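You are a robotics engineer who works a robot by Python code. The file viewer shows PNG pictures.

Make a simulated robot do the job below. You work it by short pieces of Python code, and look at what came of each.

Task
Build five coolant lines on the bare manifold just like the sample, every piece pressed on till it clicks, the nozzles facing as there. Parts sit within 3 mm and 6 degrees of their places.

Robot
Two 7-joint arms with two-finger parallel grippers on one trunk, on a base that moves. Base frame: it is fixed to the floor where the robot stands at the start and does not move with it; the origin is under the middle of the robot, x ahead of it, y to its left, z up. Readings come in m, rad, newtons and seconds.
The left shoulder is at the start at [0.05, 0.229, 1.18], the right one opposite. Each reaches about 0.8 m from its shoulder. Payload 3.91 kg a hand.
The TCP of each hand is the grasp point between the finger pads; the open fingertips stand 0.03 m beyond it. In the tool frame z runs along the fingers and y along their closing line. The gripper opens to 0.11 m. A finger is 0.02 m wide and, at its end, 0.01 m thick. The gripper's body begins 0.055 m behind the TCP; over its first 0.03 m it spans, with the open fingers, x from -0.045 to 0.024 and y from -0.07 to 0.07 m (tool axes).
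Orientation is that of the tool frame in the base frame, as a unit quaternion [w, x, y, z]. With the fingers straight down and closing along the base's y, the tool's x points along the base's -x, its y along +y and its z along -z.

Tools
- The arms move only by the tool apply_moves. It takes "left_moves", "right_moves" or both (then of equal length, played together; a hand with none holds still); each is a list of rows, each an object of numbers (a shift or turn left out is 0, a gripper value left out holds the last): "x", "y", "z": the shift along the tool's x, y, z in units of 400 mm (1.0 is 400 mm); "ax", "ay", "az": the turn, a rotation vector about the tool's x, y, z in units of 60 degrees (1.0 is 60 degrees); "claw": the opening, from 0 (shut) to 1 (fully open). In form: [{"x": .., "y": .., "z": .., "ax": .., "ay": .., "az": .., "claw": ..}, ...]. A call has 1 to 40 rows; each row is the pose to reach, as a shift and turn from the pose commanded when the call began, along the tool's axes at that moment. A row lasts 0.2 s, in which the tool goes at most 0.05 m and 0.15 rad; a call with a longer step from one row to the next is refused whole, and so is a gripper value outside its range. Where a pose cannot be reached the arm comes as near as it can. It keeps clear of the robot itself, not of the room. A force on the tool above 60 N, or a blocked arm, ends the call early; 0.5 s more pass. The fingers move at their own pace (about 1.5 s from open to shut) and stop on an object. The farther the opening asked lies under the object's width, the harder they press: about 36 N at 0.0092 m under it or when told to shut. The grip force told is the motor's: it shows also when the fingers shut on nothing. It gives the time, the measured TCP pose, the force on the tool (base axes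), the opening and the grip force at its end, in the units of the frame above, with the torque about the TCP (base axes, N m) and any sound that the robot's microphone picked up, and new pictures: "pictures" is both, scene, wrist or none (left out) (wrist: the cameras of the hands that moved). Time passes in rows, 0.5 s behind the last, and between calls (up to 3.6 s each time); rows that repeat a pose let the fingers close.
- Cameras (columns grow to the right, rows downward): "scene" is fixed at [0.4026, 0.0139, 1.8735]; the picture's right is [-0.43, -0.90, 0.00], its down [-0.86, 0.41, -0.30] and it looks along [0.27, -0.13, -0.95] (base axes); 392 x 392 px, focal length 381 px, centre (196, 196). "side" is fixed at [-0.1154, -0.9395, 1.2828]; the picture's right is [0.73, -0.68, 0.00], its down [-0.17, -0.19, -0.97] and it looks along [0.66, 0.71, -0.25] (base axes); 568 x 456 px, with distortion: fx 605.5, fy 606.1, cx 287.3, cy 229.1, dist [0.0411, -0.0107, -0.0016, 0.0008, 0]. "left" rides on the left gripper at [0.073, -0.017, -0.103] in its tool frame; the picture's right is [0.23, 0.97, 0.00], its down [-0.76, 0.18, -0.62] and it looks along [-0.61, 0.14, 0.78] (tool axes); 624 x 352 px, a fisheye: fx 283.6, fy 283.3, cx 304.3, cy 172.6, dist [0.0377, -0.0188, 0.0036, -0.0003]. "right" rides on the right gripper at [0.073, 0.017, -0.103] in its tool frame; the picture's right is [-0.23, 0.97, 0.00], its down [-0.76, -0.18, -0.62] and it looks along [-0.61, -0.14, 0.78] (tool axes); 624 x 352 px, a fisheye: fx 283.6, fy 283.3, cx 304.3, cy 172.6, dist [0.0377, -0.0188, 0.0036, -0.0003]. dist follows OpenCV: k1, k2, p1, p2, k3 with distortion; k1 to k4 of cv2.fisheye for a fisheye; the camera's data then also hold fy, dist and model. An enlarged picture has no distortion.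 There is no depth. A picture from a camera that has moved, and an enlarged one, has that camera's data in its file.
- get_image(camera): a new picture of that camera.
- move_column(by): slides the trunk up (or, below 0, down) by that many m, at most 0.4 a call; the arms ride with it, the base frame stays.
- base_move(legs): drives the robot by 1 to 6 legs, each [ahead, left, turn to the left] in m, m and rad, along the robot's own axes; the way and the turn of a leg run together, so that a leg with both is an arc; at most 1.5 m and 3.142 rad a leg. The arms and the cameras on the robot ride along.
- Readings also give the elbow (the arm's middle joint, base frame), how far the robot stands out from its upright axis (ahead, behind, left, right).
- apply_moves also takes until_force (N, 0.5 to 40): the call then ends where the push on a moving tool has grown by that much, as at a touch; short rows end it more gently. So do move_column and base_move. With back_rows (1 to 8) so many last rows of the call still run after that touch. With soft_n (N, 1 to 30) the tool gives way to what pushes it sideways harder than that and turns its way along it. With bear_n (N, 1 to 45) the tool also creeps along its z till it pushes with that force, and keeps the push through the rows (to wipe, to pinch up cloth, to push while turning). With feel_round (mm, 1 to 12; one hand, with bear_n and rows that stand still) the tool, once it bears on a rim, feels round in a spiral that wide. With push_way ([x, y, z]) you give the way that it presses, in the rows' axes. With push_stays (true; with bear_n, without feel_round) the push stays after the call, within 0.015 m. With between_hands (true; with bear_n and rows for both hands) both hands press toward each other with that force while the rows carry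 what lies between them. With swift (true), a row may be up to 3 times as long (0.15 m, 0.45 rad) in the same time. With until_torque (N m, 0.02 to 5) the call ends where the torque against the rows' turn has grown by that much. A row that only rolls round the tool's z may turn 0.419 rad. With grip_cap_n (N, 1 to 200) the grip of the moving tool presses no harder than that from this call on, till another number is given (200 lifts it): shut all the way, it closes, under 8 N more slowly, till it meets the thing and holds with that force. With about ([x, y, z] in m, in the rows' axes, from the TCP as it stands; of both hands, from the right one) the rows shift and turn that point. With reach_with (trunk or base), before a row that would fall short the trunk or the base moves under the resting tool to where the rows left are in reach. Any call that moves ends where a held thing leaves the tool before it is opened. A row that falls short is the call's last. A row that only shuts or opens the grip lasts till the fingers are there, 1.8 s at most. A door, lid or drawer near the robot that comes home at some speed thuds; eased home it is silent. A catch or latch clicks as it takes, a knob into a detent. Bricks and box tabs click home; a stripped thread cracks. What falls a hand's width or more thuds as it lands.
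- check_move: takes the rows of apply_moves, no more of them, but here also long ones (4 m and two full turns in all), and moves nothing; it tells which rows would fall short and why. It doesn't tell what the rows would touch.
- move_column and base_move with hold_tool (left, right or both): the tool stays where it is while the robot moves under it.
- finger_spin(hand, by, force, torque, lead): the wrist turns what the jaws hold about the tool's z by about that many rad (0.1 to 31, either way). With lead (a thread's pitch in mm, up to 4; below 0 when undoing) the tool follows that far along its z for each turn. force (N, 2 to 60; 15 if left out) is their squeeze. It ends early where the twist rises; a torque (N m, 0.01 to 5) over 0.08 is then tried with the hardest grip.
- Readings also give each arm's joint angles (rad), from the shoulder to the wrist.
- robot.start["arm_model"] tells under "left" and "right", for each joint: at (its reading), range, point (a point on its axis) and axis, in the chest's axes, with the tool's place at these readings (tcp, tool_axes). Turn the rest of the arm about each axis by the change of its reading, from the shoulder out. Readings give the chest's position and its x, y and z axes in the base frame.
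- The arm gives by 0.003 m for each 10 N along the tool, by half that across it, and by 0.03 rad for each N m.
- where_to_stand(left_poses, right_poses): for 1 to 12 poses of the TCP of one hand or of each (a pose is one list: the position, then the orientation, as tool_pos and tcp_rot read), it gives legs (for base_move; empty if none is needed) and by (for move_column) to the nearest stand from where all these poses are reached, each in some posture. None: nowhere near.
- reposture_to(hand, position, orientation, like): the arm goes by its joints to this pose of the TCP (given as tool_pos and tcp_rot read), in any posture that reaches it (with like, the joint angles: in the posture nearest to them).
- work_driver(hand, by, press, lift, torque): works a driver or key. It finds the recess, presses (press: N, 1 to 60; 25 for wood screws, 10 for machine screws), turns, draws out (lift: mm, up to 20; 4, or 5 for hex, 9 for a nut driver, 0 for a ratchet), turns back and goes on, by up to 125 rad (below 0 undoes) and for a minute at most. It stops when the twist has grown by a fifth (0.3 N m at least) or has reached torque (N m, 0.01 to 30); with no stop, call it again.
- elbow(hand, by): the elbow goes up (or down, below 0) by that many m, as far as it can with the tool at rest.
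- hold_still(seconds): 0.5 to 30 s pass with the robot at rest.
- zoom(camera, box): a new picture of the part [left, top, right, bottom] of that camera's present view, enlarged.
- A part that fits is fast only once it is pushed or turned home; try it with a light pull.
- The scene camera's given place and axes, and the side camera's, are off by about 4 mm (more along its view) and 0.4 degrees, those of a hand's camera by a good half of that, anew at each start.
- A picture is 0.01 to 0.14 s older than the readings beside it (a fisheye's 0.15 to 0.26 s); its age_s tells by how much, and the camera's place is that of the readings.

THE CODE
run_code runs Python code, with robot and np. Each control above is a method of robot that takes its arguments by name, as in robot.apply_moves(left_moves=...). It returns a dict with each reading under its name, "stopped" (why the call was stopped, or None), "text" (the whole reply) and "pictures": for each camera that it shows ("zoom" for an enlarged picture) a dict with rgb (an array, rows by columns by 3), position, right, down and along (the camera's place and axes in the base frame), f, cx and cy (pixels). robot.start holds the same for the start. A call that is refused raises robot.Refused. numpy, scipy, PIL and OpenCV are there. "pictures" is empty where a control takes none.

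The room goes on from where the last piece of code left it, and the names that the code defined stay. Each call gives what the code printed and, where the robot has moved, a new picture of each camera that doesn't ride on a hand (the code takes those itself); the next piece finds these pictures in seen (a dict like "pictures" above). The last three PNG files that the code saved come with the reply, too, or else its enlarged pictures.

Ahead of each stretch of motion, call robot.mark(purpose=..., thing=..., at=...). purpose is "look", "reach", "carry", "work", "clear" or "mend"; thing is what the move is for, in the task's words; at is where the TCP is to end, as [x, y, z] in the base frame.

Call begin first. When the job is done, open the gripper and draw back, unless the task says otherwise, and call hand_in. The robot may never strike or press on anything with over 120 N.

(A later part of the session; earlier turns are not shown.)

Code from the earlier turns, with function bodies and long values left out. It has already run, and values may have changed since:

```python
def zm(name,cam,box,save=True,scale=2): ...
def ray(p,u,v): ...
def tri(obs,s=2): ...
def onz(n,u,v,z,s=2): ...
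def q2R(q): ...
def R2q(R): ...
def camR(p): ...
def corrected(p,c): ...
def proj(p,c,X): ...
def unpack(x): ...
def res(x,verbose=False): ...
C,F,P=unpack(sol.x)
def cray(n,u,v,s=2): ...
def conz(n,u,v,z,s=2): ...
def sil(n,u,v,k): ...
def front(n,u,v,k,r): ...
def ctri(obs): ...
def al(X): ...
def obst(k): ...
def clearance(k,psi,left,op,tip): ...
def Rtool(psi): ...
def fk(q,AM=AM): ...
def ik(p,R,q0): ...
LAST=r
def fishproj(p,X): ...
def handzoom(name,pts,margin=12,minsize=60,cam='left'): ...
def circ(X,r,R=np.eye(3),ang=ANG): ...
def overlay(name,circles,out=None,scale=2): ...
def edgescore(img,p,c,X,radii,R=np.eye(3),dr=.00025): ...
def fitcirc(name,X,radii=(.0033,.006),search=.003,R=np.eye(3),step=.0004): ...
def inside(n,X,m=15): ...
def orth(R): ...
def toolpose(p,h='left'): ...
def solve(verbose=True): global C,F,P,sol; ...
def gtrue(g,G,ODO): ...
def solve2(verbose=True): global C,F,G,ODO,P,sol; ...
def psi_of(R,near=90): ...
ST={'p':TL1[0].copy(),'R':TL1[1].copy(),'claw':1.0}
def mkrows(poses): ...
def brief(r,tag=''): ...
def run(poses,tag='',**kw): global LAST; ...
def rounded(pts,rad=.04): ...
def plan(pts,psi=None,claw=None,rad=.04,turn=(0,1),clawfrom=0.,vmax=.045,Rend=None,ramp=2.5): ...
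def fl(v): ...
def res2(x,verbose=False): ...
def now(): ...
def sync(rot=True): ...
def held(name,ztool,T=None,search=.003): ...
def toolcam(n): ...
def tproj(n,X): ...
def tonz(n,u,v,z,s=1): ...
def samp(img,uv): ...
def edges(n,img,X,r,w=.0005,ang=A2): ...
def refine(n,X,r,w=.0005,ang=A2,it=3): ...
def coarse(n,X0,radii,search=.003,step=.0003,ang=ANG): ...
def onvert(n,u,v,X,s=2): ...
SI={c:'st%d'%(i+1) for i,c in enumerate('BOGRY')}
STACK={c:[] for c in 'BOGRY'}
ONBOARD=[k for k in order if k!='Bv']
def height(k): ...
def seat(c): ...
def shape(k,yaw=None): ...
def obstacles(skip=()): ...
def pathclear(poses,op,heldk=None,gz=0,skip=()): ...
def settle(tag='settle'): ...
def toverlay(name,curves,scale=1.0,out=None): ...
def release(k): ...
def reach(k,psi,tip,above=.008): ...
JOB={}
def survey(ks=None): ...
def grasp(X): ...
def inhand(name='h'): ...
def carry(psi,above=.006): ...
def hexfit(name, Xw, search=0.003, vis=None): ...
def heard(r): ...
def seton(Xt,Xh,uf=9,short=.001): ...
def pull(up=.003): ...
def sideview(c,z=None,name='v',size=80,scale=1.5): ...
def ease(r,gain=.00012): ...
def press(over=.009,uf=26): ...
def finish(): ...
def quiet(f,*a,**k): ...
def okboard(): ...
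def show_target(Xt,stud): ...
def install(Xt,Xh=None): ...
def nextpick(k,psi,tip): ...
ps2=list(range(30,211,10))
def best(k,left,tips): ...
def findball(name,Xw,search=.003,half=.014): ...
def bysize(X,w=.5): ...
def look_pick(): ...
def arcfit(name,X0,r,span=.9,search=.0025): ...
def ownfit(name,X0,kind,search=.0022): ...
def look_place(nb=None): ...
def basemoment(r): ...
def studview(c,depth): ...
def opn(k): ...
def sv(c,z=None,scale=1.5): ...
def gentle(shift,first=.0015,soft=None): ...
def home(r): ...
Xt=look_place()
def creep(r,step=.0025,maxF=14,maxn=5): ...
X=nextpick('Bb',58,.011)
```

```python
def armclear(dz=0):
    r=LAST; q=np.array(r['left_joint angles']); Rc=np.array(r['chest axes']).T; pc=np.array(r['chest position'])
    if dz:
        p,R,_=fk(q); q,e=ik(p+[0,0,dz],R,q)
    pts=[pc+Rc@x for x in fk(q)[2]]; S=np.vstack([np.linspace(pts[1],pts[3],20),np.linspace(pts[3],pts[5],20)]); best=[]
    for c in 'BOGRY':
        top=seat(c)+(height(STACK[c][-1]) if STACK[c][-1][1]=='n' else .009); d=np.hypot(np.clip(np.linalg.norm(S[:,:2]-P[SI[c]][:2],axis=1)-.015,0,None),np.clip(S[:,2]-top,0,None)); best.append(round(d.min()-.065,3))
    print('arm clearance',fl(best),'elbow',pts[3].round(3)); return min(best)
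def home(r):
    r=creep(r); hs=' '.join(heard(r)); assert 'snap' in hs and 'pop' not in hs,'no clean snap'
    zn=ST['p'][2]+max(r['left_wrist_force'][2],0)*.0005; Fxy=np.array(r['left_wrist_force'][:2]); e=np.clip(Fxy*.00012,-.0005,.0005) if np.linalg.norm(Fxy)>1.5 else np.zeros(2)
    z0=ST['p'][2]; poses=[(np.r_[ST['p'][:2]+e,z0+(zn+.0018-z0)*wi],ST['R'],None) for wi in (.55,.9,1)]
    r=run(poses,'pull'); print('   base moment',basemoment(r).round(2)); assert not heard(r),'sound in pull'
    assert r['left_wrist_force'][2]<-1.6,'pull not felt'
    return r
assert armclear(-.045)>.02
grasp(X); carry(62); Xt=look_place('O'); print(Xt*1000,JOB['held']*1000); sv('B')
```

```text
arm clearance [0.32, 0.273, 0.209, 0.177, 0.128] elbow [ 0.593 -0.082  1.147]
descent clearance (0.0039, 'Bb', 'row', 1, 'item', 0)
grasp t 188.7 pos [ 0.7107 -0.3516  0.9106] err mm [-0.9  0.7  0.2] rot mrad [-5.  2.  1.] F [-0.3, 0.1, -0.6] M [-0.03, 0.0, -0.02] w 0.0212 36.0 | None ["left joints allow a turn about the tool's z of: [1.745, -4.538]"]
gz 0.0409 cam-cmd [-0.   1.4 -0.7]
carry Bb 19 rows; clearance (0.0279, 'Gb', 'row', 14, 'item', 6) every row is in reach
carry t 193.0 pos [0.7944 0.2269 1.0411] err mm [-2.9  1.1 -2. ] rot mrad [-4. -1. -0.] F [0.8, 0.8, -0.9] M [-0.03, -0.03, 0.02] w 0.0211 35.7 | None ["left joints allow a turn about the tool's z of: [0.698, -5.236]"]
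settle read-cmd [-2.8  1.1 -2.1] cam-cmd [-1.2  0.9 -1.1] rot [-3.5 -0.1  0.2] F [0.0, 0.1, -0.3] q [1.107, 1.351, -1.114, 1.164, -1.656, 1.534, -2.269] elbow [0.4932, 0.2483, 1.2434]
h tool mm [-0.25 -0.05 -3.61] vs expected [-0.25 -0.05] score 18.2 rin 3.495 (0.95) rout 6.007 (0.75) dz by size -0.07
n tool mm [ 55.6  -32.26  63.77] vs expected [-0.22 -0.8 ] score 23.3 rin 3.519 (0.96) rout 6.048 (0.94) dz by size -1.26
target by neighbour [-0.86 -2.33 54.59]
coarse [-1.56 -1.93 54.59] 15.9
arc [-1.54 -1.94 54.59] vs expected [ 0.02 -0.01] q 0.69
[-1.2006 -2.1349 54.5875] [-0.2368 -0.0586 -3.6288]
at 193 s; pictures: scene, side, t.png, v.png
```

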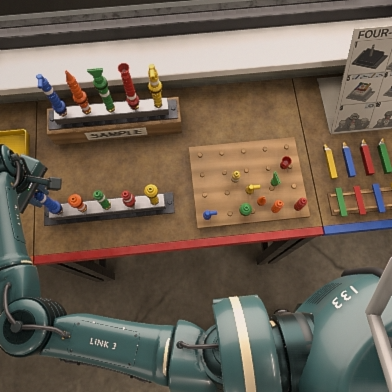

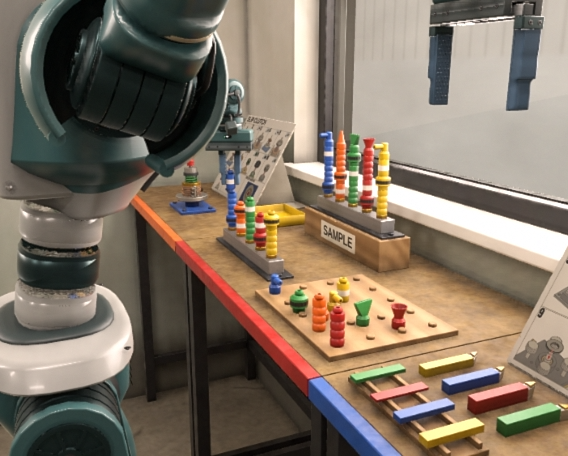

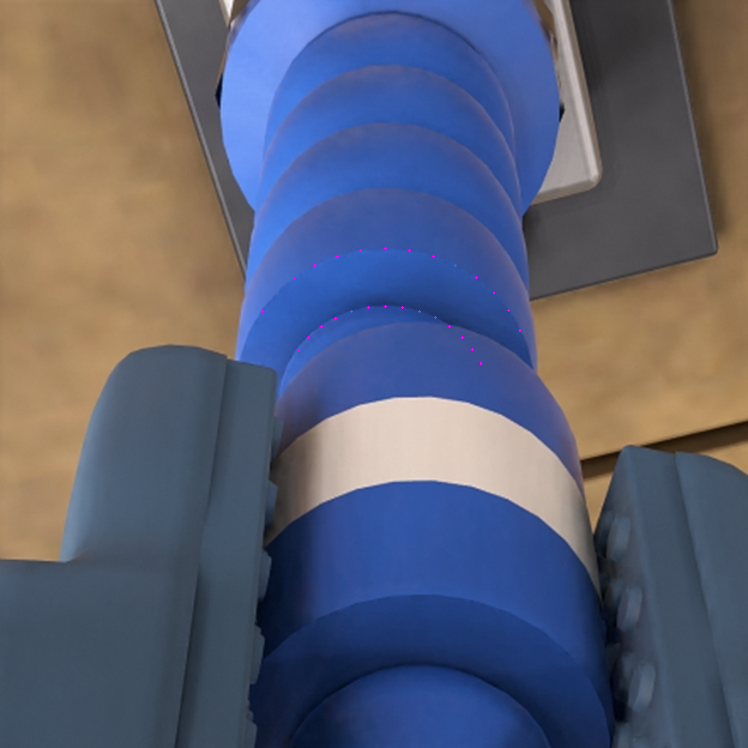

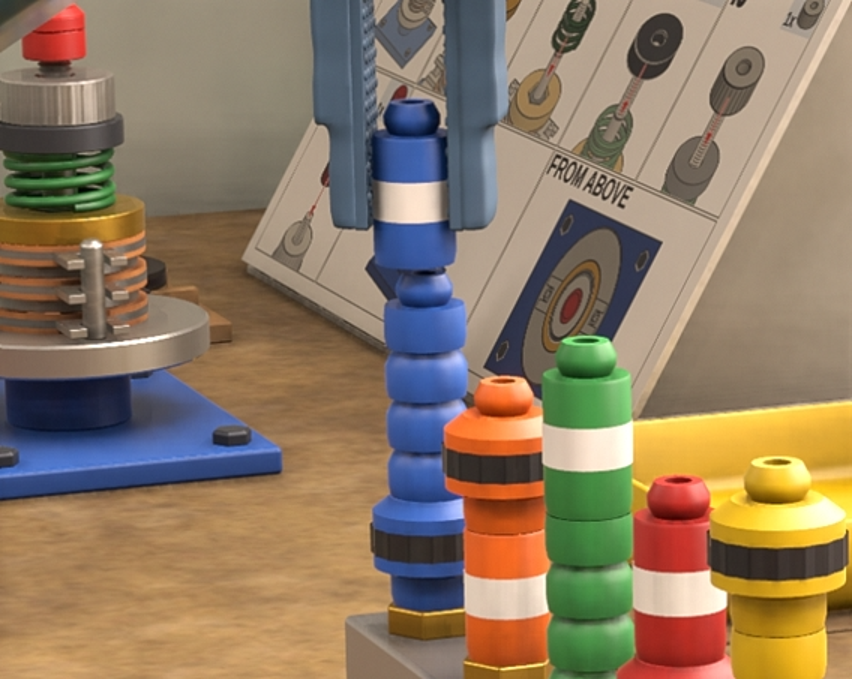

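```python
ST['p'][2]-=.0012
def look_place(nb=None):
    c=JOB['k'][0]
    if JOB['k'][1]!='n':
        inhand(); JOB['held']=bysize(JOB['held'],.3)
    Xp=None
    if nb:
        Xw=np.r_[P[SI[nb]][:2],seat(nb)+.0088]; Xn,q=findball('n',Xw)
        if q>.7:
            Yn=bysize(Xn,.75); ST['p'][2]+=Yn[2]-Xn[2]; Xp=Yn+ST['R'].T@(np.r_[P[SI[c]][:2],seat(c)]-Xw); print('target by neighbour',(Xp*1000).round(2))
    X0=ST['R'].T@(np.r_[P[SI[c]][:2],seat(c)]-ST['p'])
    T=now(); handzoom('t',[T[0]+T[1]@(X0+[sx*.02,sy*.02,-.004]) for sx in(1,-1) for sy in(1,-1)],margin=4)
    Xt=ownfit('t',X0 if Xp is None else Xp,STACK[c][-1][1],search=.0022 if Xp is None else .0012)
    return Xt if Xp is None else (2*Xt+Xp)/3
gentle([-.00055,-.0018],soft=1.2); sv('B')
X=nextpick('Oh',58,.014)
```

```text
shift mm [-0.55 -1.8 ]
set on t 195.1 pos [0.7963 0.2253 1.031 ] err mm [-1.2 -0.3  1.3] rot mrad [-3.  0. -0.] F [-0.1, -0.9, 0.4] M [0.0, 0.03, -0.01] w 0.0211 35.7 | None ["left joints allow a turn about the tool's z of: [0.698, -5.236]"]
   base moment [0.11 0.02]
press t 195.7 pos [0.7974 0.2251 1.0307] err mm [-0.1 -0.5  5.4] rot mrad [ 1. -4.  2.] F [1.7, 2.1, 8.1] M [0.02, 0.06, -0.04] w 0.0211 36.5 | None ["left joints allow a turn about the tool's z of: [0.698, -5.236]", 'heard: snap']
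   base moment [-0.24  0.27] cmd-zs -2.9
pull t 196.4 pos [0.7976 0.2254 1.0307] err mm [-0.1 -0.4 -0.4] rot mrad [-3.  0. -0.] F [0.5, 0.2, -4.3] M [0.0, -0.04, 0.0] w 0.0211 36.0 | None ["left joints allow a turn about the tool's z of: [0.698, -5.236]"]
   base moment [-0.03  0.02]
release t 197.7 pos [0.7969 0.2261 1.0721] err mm [-0.8  0.3  0.3] rot mrad [-3.  0. -0.] F [0.4, 0.6, 0.0] M [-0.01, 0.02, 0.0] w 0.033 0.1 | None ["left joints allow a turn about the tool's z of: [0.698, -5.236]"]
changed or hidden: {}
reach Oh 17 rows; clearance (0.0111, 'Oh', 'row', 16, 'item', 0) every row is in reach
hover t 202.1 pos [ 0.5541 -0.3031  0.9736] err mm [-1.8  1.2  3.8] rot mrad [-1.  2.  6.] F [0.3, 0.1, 0.6] M [-0.01, -0.01, 0.02] w 0.0315 0.1 | None ["left joints allow a turn about the tool's z of: [2.443, -3.84]"]
settle read-cmd [-1.7  1.2  3.8] cam-cmd [-0.9  3.   2.4] rot [1.  1.6 6.9] F [0.0, -0.1, 0.5] q [1.07, 0.372, -1.391, 1.876, -2.019, 1.691, -0.689] elbow [0.5967, -0.0039, 1.1342]
a2 tool mm [ 1.07 -2.38 40.2 ] vs expected [ 0.84 -0.5 ] score 18.5 rin 3.477 (0.95) rout 6.053 (0.42) dz by size -0.28
at 203 s; pictures: scene, side, v.png, a.png
```

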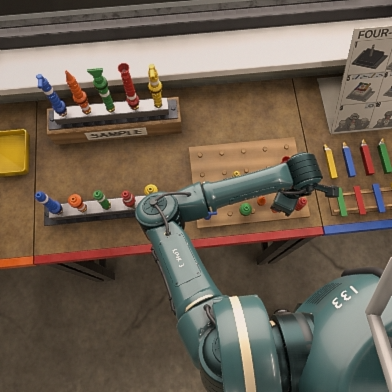

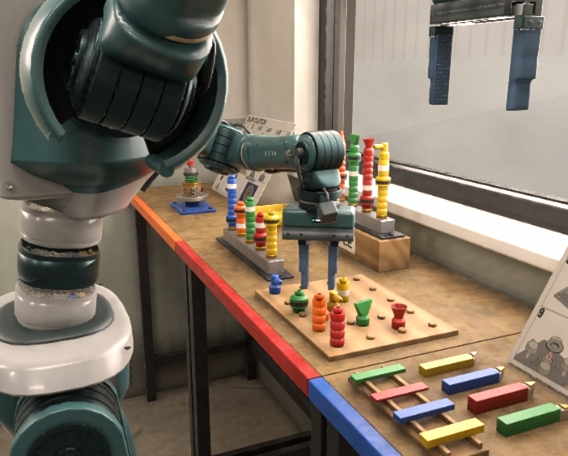

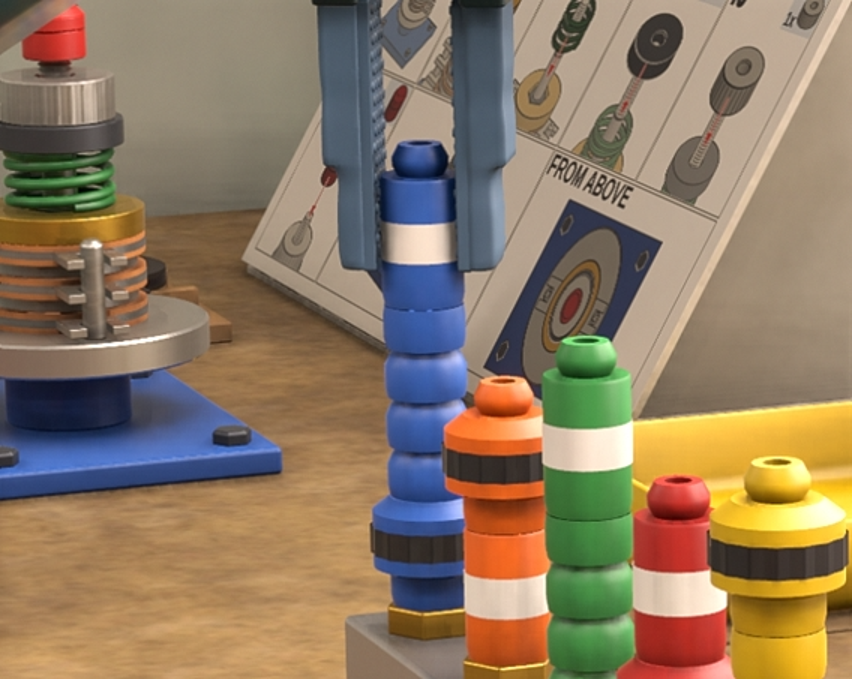

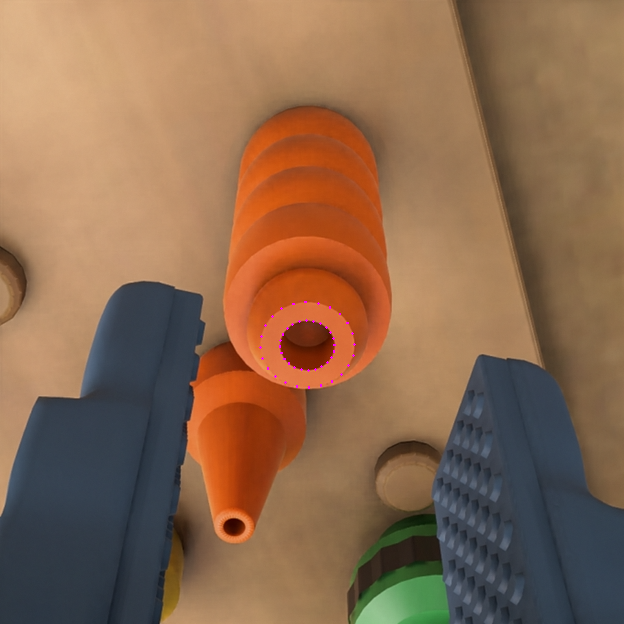

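```python
def creep(r,step=.0025,maxF=14,maxn=6):
    for i in range(maxn+2):
        Fz=r['left_wrist_force'][2]
        if heard(r) or Fz>maxF: break
        Fxy=np.array(r['left_wrist_force'][:2]); n=np.linalg.norm(Fxy); e=np.clip(Fxy*.00022,-.0008,.0008) if n>1.2 else np.zeros(2)
        if n>=2.2 and i<2: dz=[.0004]
        elif ST['p'][2]-JOB['zs']>0 and Fz<1.5: dz=[.0018,.0035]
        else: dz=[.0016]
        r=run([(ST['p']+np.r_[e,-d],ST['R'],None) for d in dz],'press'); print('   base moment',basemoment(r).round(2),'cmd-zs',round((ST['p'][2]-JOB['zs'])*1000,1))
    return r
assert armclear(-.06)>.02
grasp(X); carry(55); Xt=look_place('G'); print(Xt*1000,JOB['held']*1000); sv('O')
```

```text
arm clearance [0.242, 0.209, 0.152, 0.129, 0.097] elbow [ 0.585 -0.003  1.113]
descent clearance (0.004, 'Oh', 'row', 2, 'item', 0)
grasp t 204.7 pos [ 0.5576 -0.3062  0.9138] err mm [ 1.7 -1.9  0.4] rot mrad [-1.  2. -3.] F [-0.4, 1.4, -0.5] M [0.04, 0.0, 0.0] w 0.0214 35.6 | None ["left joints allow a turn about the tool's z of: [2.443, -4.189]"]
gz 0.0439 cam-cmd [ 0.2 -2.  -0.8]
carry Oh 18 rows; clearance (0.0202, 'On', 'row', 0, 'item', 6) every row is in reach
carry t 208.7 pos [0.7775 0.1631 1.0285] err mm [ 1.6 -2.5  0.3] rot mrad [-6.  0. -1.] F [0.3, -0.2, -0.7] M [-0.03, 0.0, 0.01] w 0.0213 36.2 | None ["left joints allow a turn about the tool's z of: [0.698, -5.061]"]
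settle read-cmd [ 1.6 -2.7  0.4] cam-cmd [ 2.7 -2.4 -1.8] rot [-5.2 -0.2 -0.5] F [-0.2, -0.6, -0.5] q [1.065, 1.368, -1.134, 1.407, -1.651, 1.492, -2.164] elbow [0.4887, 0.2499, 1.2434]
h tool mm [ -0.75  -0.1  -18.5 ] vs expected [-0.75 -0.1 ] score 15.4 rin 3.486 (0.93) rout 5.996 (0.73) dz by size 0.12
n tool mm [ 51.91 -34.08  27.  ] vs expected [-0.58  0.11] score 21.3 rin 3.519 (0.97) rout 6.047 (0.89) dz by size -0.97
target by neighbour [-0.33  2.77 57.55]
coarse [-0.63  2.77 57.55] 24.0
arc [-0.58  2.94 61.55] vs expected [0.05 0.17] q 0.85
[-0.4976  2.8863 57.5543] [ -0.785   -0.0883 -18.4658]
at 209 s; pictures: scene, side, t.png, v.png
```

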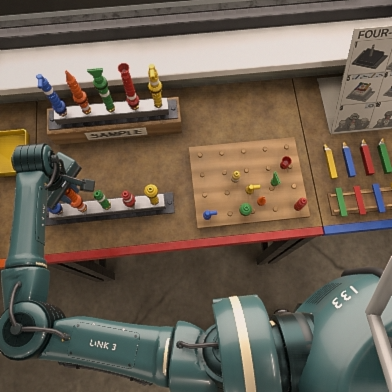

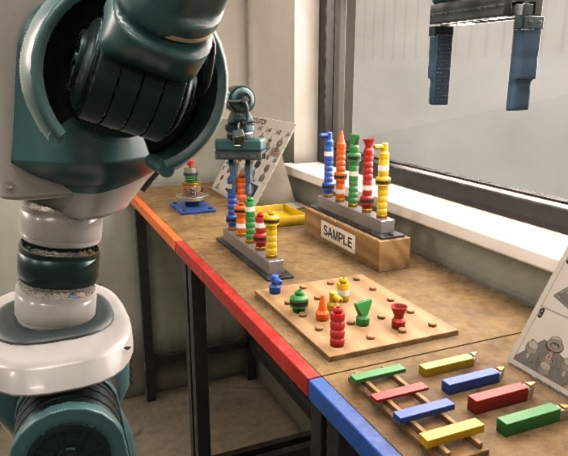

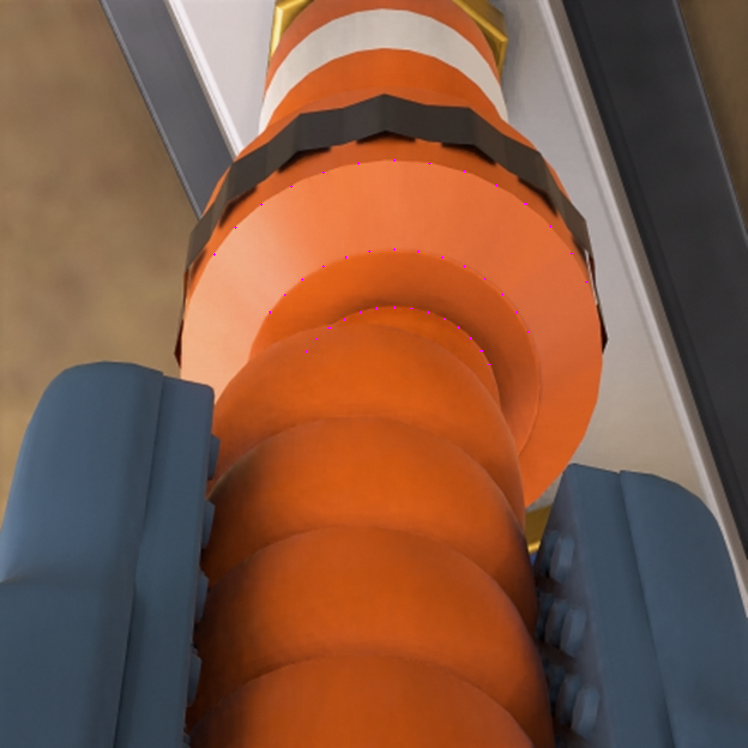

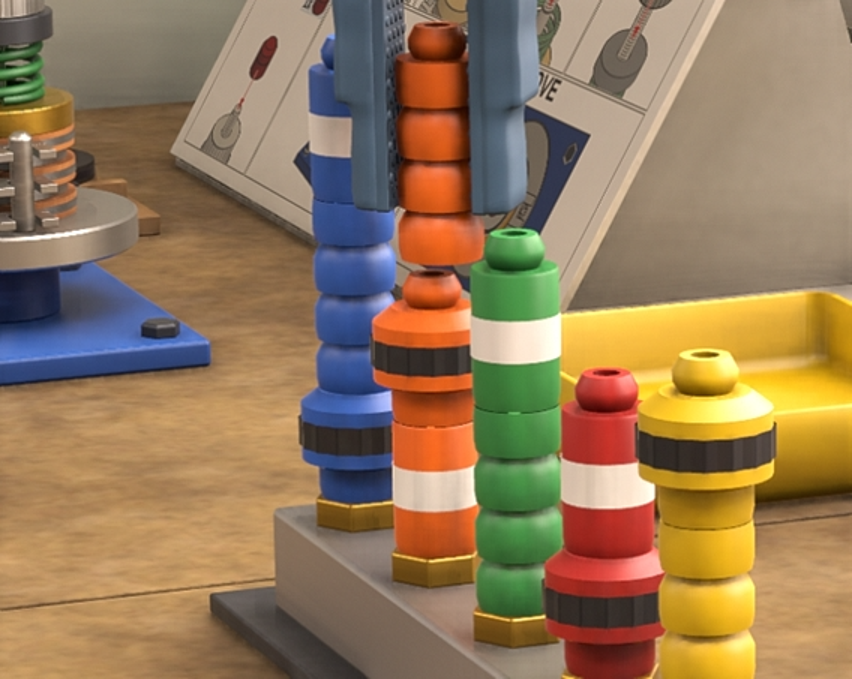

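```python
gentle([.0002,.0026],soft=1.2); sv('O')
print(' '.join('%3d'%p for p in ps2)); print(' '.join('%3d'%round(clearance('Gv',p,ONBOARD,.041,.010)[0]*1000) for p in ps2))
X=nextpick('Gv',68,.010)
```

```text
shift mm [0.2 2.6]
set on t 210.9 pos [0.7759 0.1663 1.0158] err mm [0.1 0.6 1. ] rot mrad [-4.  0. -1.] F [-0.5, 0.3, 1.7] M [0.0, 0.0, 0.03] w 0.0213 36.0 | None ["left joints allow a turn about the tool's z of: [0.698, -5.061]"]
   base moment [-0.03 -0.06]
press t 211.2 pos [0.7758 0.1662 1.0155] err mm [-0.   0.5  2.3] rot mrad [-6. -2. -1.] F [-0.7, 1.3, 3.4] M [0.03, 0.0, -0.02] w 0.0213 35.8 | None ["left joints allow a turn about the tool's z of: [0.698, -5.061]"]
   base moment [-0.11 -0.08] cmd-zs -0.1
press t 211.6 pos [0.7754 0.1646 1.015 ] err mm [-0.3 -1.3  3.4] rot mrad [-4.  0. -1.] F [-1.5, 0.5, 5.1] M [0.06, 0.05, 0.0] w 0.0213 35.6 | None ["left joints allow a turn about the tool's z of: [0.698, -5.061]", 'heard: snap']
   base moment [ 0.   -0.12] cmd-zs -1.7
pull t 212.5 pos [0.7752 0.1645 1.015 ] err mm [-0.3 -1.5 -0.9] rot mrad [-2. -1. -1.] F [-0.1, 0.6, -4.4] M [0.06, -0.08, -0.02] w 0.0213 36.0 | None ["left joints allow a turn about the tool's z of: [0.698, -5.061]"]
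   base moment [-0.01 -0.09]
 30  40  50  60  70  80  90 100 110 120 130 140 150 160 170 180 190 200 210
 10   9  10  13  17  18  18  19  22  27  30  26  22  16  12  10   9  10  10
release t 215.0 pos [0.7762 0.1652 1.0719] err mm [ 0.7 -0.8  0.1] rot mrad [-4.  0. -1.] F [-0.6, -0.2, -0.8] M [-0.01, -0.01, -0.02] w 0.0329 0.1 | None ["left joints allow a turn about the tool's z of: [0.698, -5.061]"]
changed or hidden: {}
reach Gv 14 rows; clearance (0.0149, 'Gv', 'row', 13, 'item', 0) every row is in reach
hover t 218.8 pos [ 0.5852 -0.2266  0.9496] err mm [-1.2 -0.3  2.4] rot mrad [-1.  2. -1.] F [-0.1, 0.0, -0.3] M [-0.01, -0.02, 0.02] w 0.0409 0.1 | None ["left joints allow a turn about the tool's z of: [2.443, -3.84]"]
settle read-cmd [-1.2 -0.2  2.5] cam-cmd [-1.2 -0.7  1.7] rot [1.  0.1 0.9] F [0.4, -0.2, 0.4] q [1.002, 0.623, -1.363, 1.979, -2.042, 1.621, -0.661] elbow [0.5891, 0.0769, 1.1337]
a2 tool mm [-0.67 -0.83 39.78] vs expected [ 0.18 -0.35] score 17.2 rin 3.456 (0.95) rout 5.963 (0.60) dz by size 1.24
at 219 s; pictures: scene, side, v.png, a.png
```

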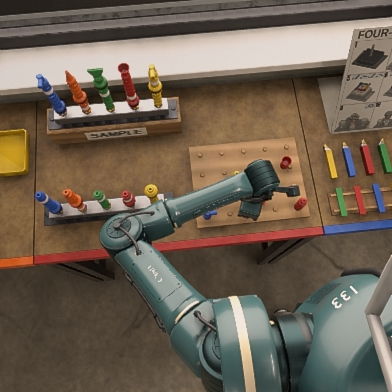

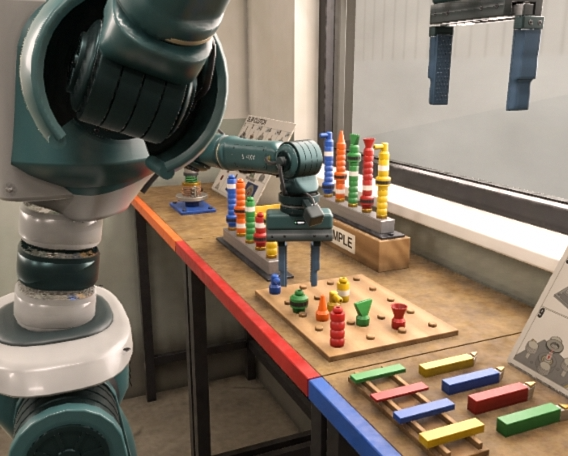

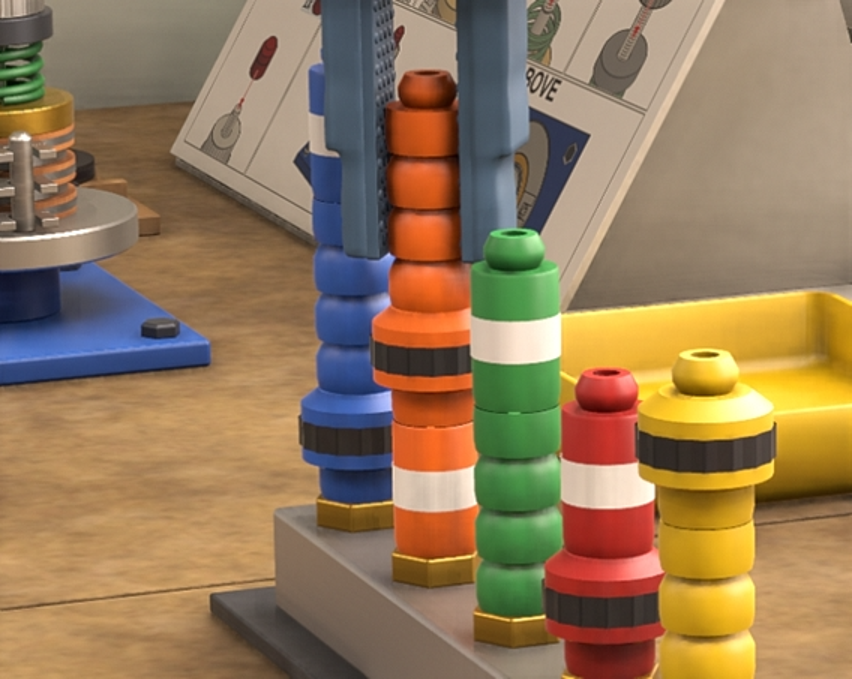

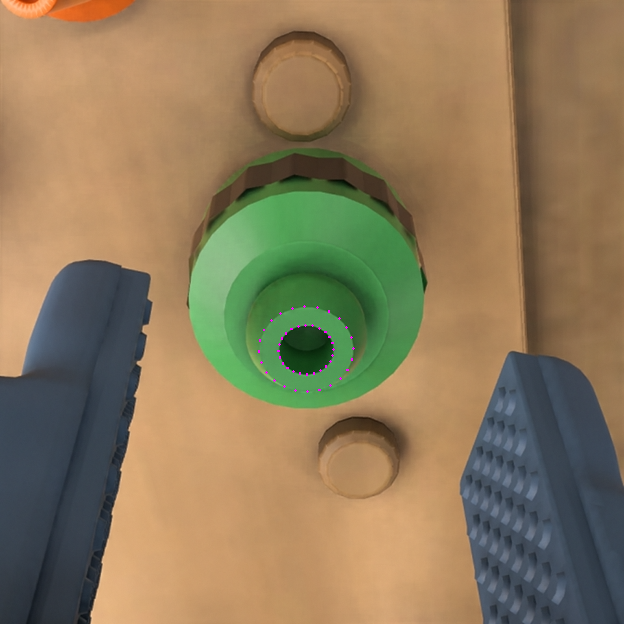

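```python
assert armclear(-.04)>.02
grasp(X); carry(62); Xt=look_place('R'); print(Xt*1000,JOB['held']*1000); sv('G')
```

```text
arm clearance [0.202, 0.156, 0.138, 0.132, 0.1] elbow [0.579 0.072 1.12 ]
descent clearance (0.0039, 'Gv', 'row', 3, 'item', 0)
grasp t 220.9 pos [ 0.5893 -0.2277  0.9106] err mm [ 2.9 -1.4  1.2] rot mrad [-1.  2. -1.] F [-1.0, -0.4, 0.2] M [0.01, 0.02, -0.01] w 0.0303 36.0 | None ["left joints allow a turn about the tool's z of: [2.443, -4.189]"]
gz 0.04 cam-cmd [ 1.4 -1.1 -1.3]
carry Gv 14 rows; clearance (0.0178, 'On', 'row', 0, 'item', 1) every row is in reach
carry t 224.2 pos [0.7563 0.1024 1.046 ] err mm [ 1.7 -2.9 -0.9] rot mrad [-3.  3. -0.] F [1.0, 0.6, -1.3] M [-0.03, 0.0, 0.03] w 0.0303 36.7 | None ["left joints allow a turn about the tool's z of: [1.047, -4.712]"]
settle read-cmd [ 1.7 -2.5 -0.9] cam-cmd [ 3.7 -2.7 -1.8] rot [-2.3  2.3 -0.3] F [0.0, -1.2, -1.0] q [1.051, 1.353, -1.07, 1.607, -1.676, 1.566, -1.833] elbow [0.4934, 0.2475, 1.2404]
h tool mm [ 0.19 -0.    0.17] vs expected [ 0.19 -0.  ] score 16.6 rin 3.499 (0.96) rout 6.031 (0.57) dz by size -0.34
n tool mm [ 56.81 -27.37  67.75] vs expected [ 0.06 -0.05] score 22.0 rin 3.525 (0.97) rout 6.063 (0.94) dz by size -1.64
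target by neighbour [ 0.28  2.85 52.65]
coarse [-0.02  2.85 52.65] 10.4
arc [-0.07  2.94 52.65] vs expected [-0.05  0.09] q 0.63
[ 0.0474  2.9122 52.6529] [ 0.2608 -0.0201  0.0716]
at 225 s; pictures: scene, side, t.png, v.png
```

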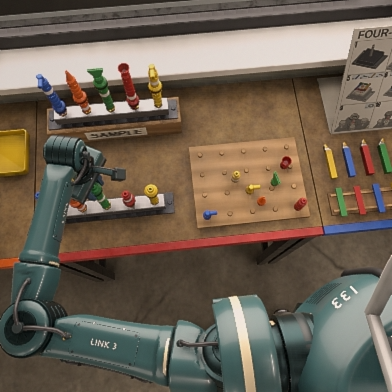

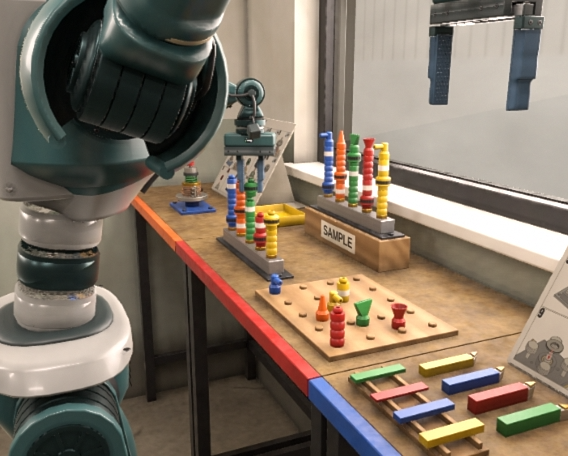

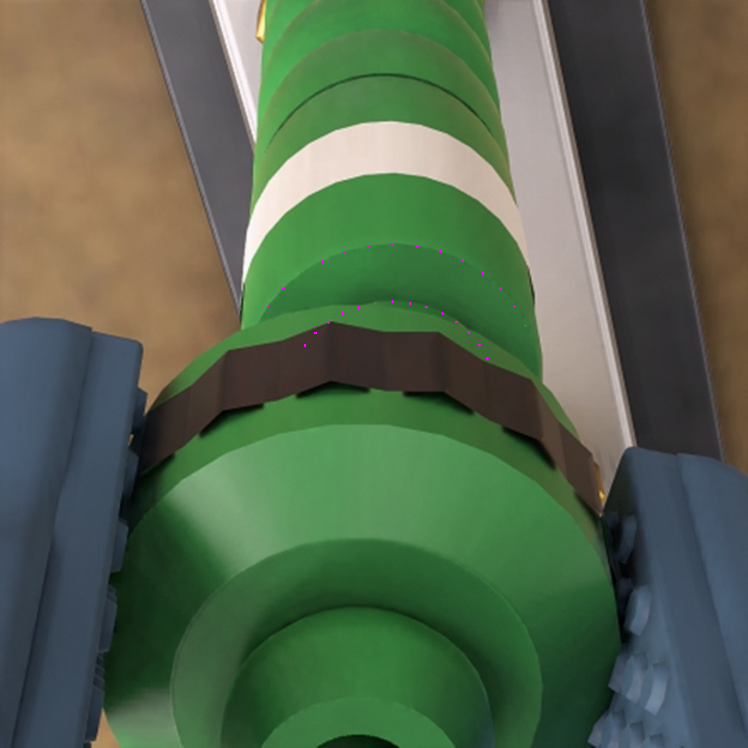

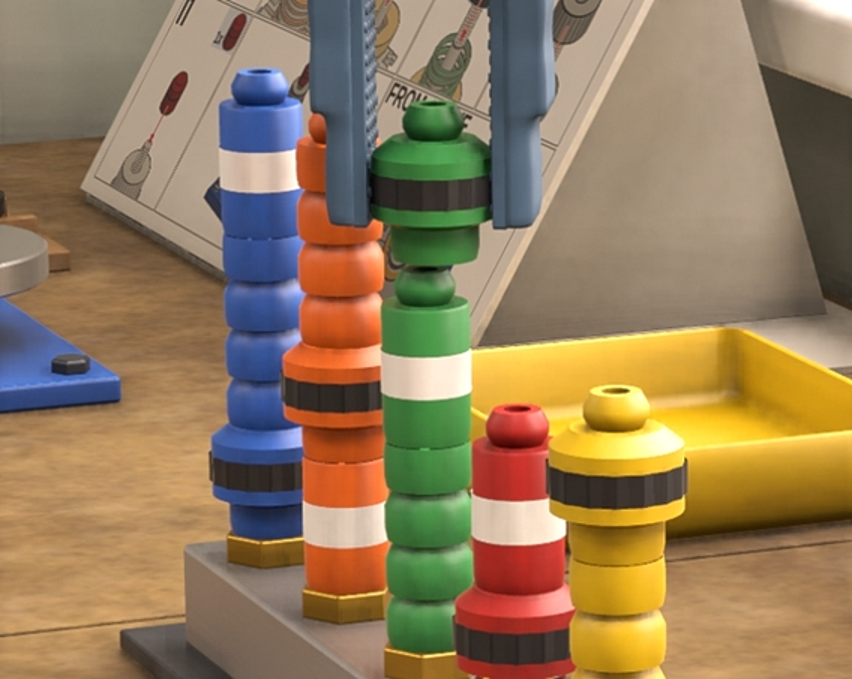

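```python
gentle([-.0002,.00255],soft=1.2); sv('G')
X=nextpick('Rh',58,.014)
```

```text
shift mm [-0.2   2.55]
set on t 226.5 pos [0.7547 0.1058 1.0354] err mm [-0.3  0.4  1.9] rot mrad [-2.  2. -0.] F [0.5, 0.1, 2.5] M [-0.01, 0.0, 0.01] w 0.0303 36.2 | None ["left joints allow a turn about the tool's z of: [1.047, -4.712]"]
   base moment [-0.02  0.06]
press t 227.0 pos [0.7538 0.1052 1.034 ] err mm [-1.2 -0.2  2.1] rot mrad [-4. -1. -0.] F [-0.7, -2.2, 2.7] M [-0.05, 0.04, -0.01] w 0.0303 36.0 | None ["left joints allow a turn about the tool's z of: [1.047, -4.712]", 'heard: snap']
   base moment [ 0.23 -0.05] cmd-zs -0.1
pull t 227.8 pos [0.7564 0.1057 1.0362] err mm [1.4 0.6 1.2] rot mrad [-2.  2. -0.] F [-1.1, 0.6, -0.2] M [0.0, -0.02, 0.0] w 0.0303 36.1 | None ["left joints allow a turn about the tool's z of: [1.047, -4.712]", 'heard: pop']
   base moment [-0.08 -0.16]
Traceback (most recent call last):
  File "code82", line 2, in <module>
    gentle([-.0002,.00255],soft=1.2); sv('G')
    ~~~~~~^^^^^^^^^^^^^^^^^^^^^^^^^^
  File "code73", line 15, in gentle
    return home(r)
  File "code77", line 14, in home
    r=run(poses,'pull'); print('   base moment',basemoment(r).round(2)); assert not heard(r),'sound in pull'
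                                                                                ^^^^^^^^^^^^
AssertionError: sound in pull
at 228 s; pictures: scene, side
```

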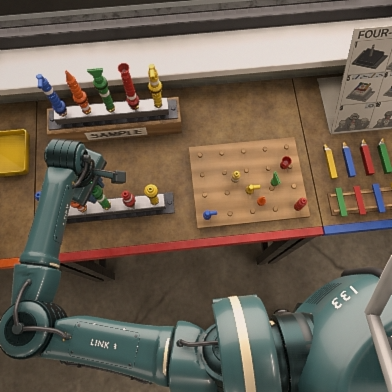

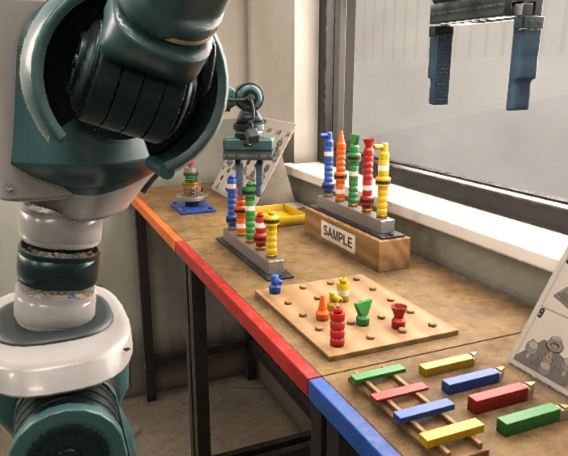

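```python
sv('G',z=.97,scale=2)
```

```text
at 228 s; pictures: v.png
```

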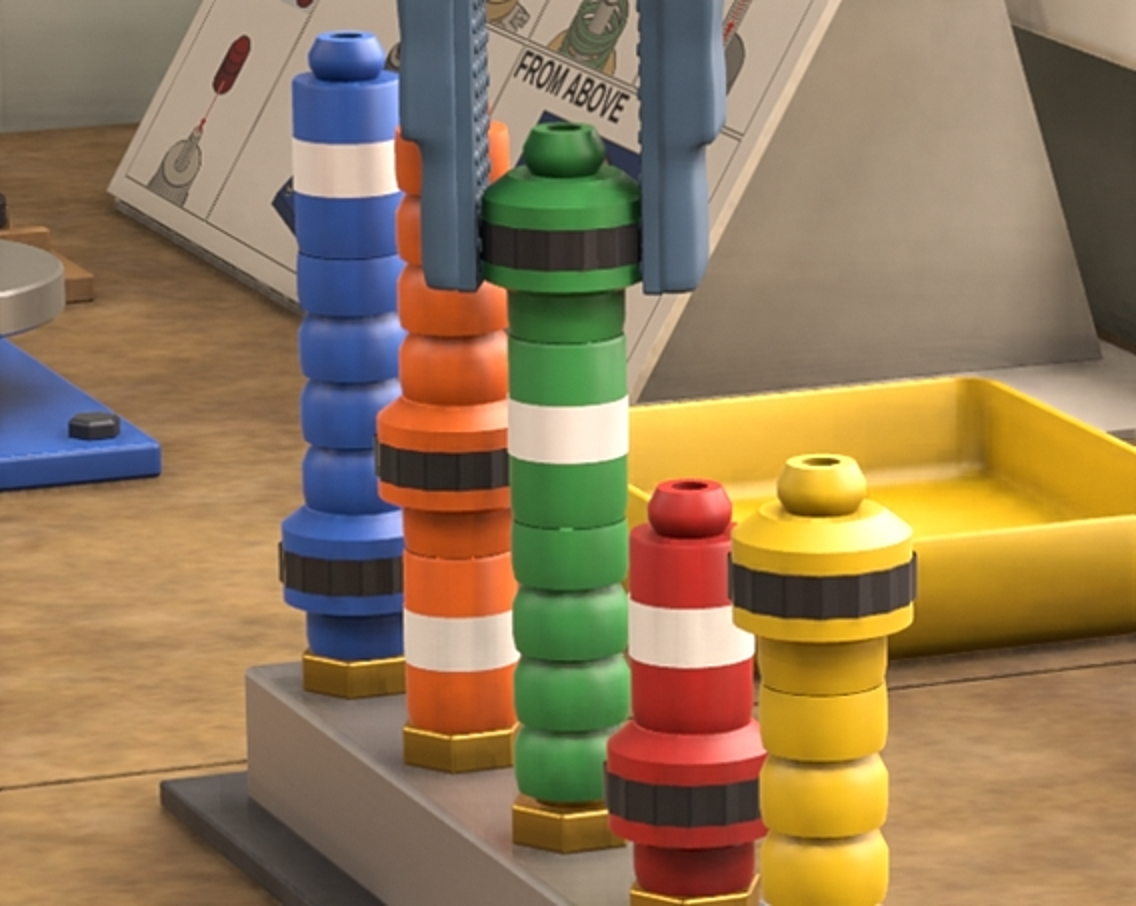

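```python
robot.mark(purpose='mend',thing='green line',at=fl(np.r_[P['st3'][:2],JOB['zs']]))
zs=JOB['zs']; r=run([(np.r_[ST['p'][:2],z],ST['R'],None) for z in (zs+.0015,zs+.0003)],'seat')
finish(); sv('G',z=.97,scale=2)
bad=okboard(); assert 'Rh' not in bad
reach('Rh',58,.014); X=look_pick()
```

```text
seat t 228.5 pos [0.7544 0.1055 1.0342] err mm [-0.6  0.4  1.9] rot mrad [-0. -4. -3.] F [0.0, 0.1, 2.2] M [0.06, -0.08, 0.04] w 0.0303 36.0 | None ["left joints allow a turn about the tool's z of: [1.047, -4.712]"]
release t 229.8 pos [0.7552 0.1062 1.0725] err mm [0.2 1.1 0.7] rot mrad [-1. -6. -3.] F [-0.4, -0.4, -1.0] M [0.02, 0.04, 0.06] w 0.0436 0.1 | None ["left joints allow a turn about the tool's z of: [1.047, -4.712]"]
changed or hidden: {}
reach Rh 15 rows; clearance (0.0111, 'Rh', 'row', 14, 'item', 0) every row is in reach
hover t 233.3 pos [ 0.5352 -0.3646  0.9673] err mm [ 0.3 -1.3 -2.5] rot mrad [ 1. -2. -3.] F [-0.5, -0.1, 1.0] M [0.01, 0.02, 0.01] w 0.0313 0.1 | None ["left joints allow a turn about the tool's z of: [2.443, -3.84]"]
settle read-cmd [ 0.3 -1.2 -2.5] cam-cmd [ 0.5 -0.3 -2.9] rot [-0.5 -1.1 -2.1] F [-0.2, 0.1, -0.9] q [1.11, 0.169, -1.452, 1.703, -2.019, 1.658, -0.648] elbow [0.5928, -0.0687, 1.1394]
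a2 tool mm [-0.17  0.85 35.83] vs expected [-0.06  0.18] score 18.1 rin 3.493 (0.94) rout 6.018 (0.65) dz by size -0.19
at 234 s; pictures: scene, side, v.png, a.png
```

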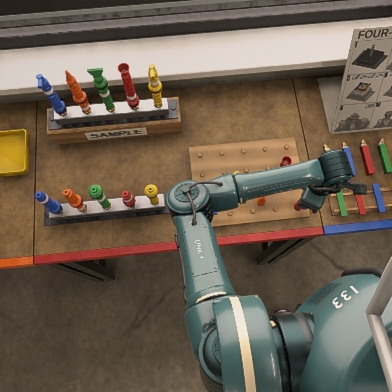

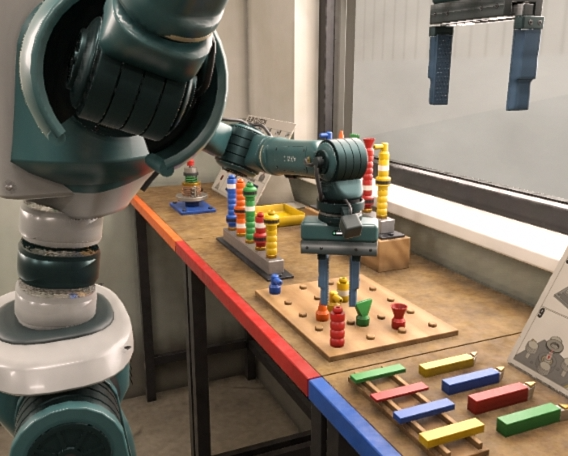

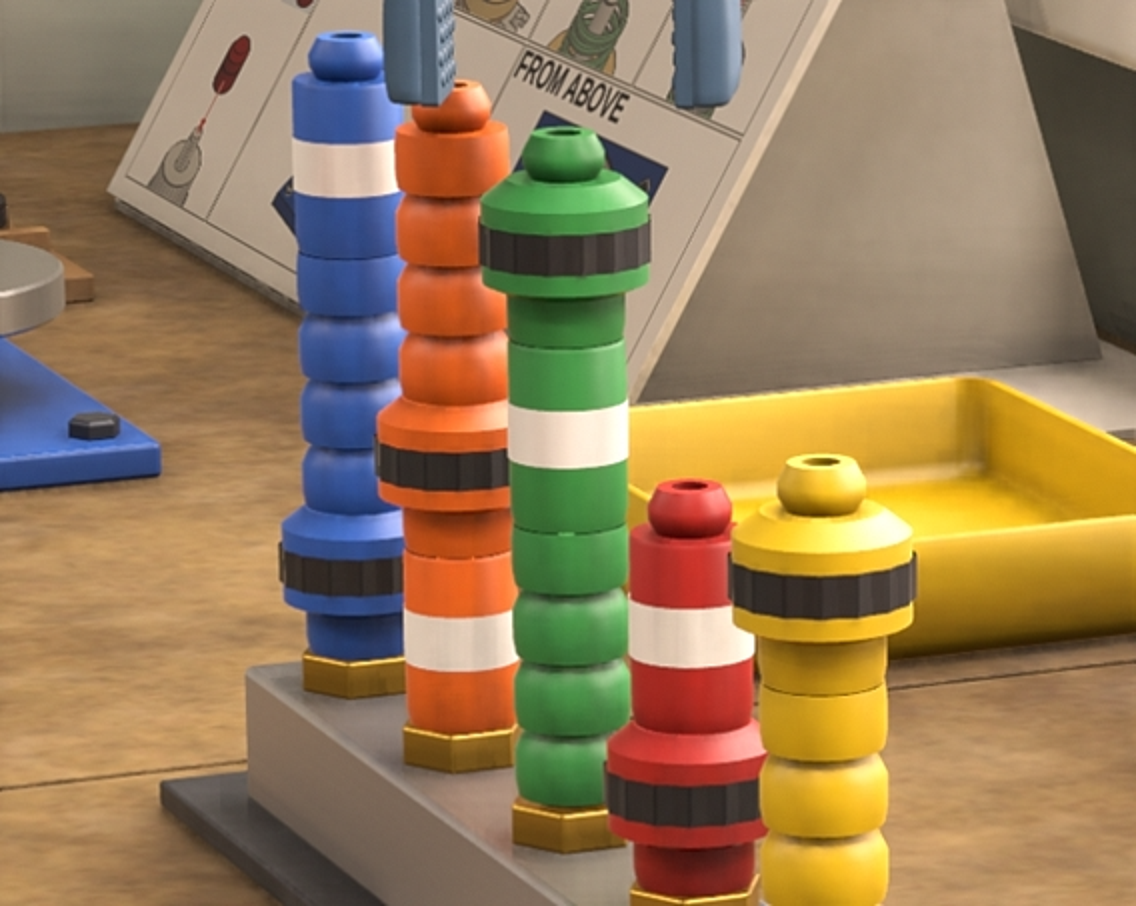

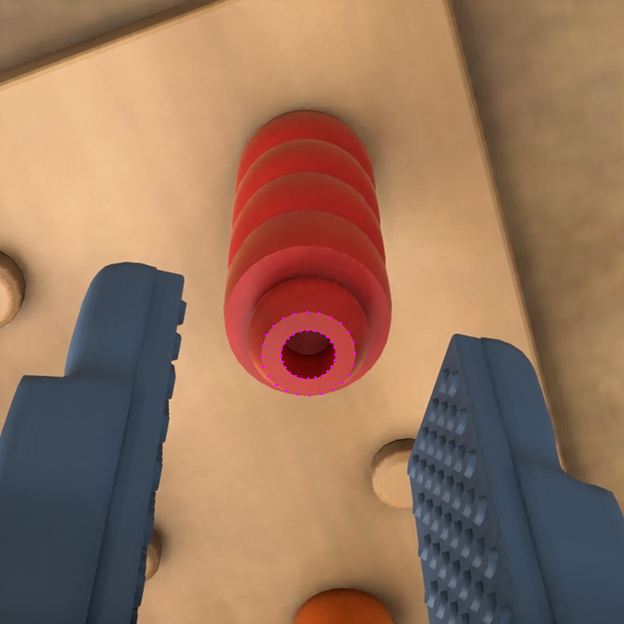

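```python
assert armclear(-.055)>.02
grasp(X); carry(55,above=.007); Xt=look_place('Y'); print(Xt*1000,JOB['held']*1000); sv('R')
```

```text
arm clearance [0.294, 0.235, 0.179, 0.157, 0.109] elbow [ 0.581 -0.066  1.117]
descent clearance (0.004, 'Rh', 'row', 2, 'item', 0)
grasp t 235.7 pos [ 0.5341 -0.3628  0.9147] err mm [-0.8  0.5  1.3] rot mrad [ 1. -4. -3.] F [0.2, -0.4, -0.4] M [-0.02, -0.02, -0.02] w 0.0213 36.1 | None ["left joints allow a turn about the tool's z of: [2.443, -4.189]"]
gz 0.0448 cam-cmd [-0.5  0.8  2.1]
carry Rh 16 rows; clearance (0.0253, 'Yv', 'row', 13, 'item', 6) every row is in reach
carry t 239.2 pos [0.7329 0.0459 1.0319] err mm [-0.2  1.1  1.8] rot mrad [1. 3. 3.] F [0.2, 0.2, -0.5] M [0.04, -0.02, 0.04] w 0.0212 35.9 | None ["left joints allow a turn about the tool's z of: [1.222, -4.712]"]
settle read-cmd [ 0.3 -0.5  2.6] cam-cmd [0.6 1.8 1.9] rot [ 3.6 -0.5  3.5] F [-0.1, -0.6, -0.4] q [1.124, 1.309, -1.21, 1.761, -1.696, 1.524, -1.744] elbow [0.507, 0.2423, 1.2374]
h tool mm [  0.1   -0.21 -17.55] vs expected [ 0.1  -0.21] score 15.6 rin 3.460 (0.95) rout 5.947 (0.68) dz by size 0.80
n tool mm [ 52.24 -36.83  35.61] vs expected [-0.42 -0.23] score 23.7 rin 3.516 (0.97) rout 6.042 (0.93) dz by size -0.93
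target by neighbour [ 0.31 -0.41 61.71]
coarse [-0.29 -0.11 61.71] 11.9
arc [-0.31 -0.21 61.71] vs expected [-0.02 -0.1 ] q 0.3
[-0.106  -0.2756 61.7139] [ -0.1062  -0.1578 -17.3185]
at 240 s; pictures: scene, side, t.png, v.png
```

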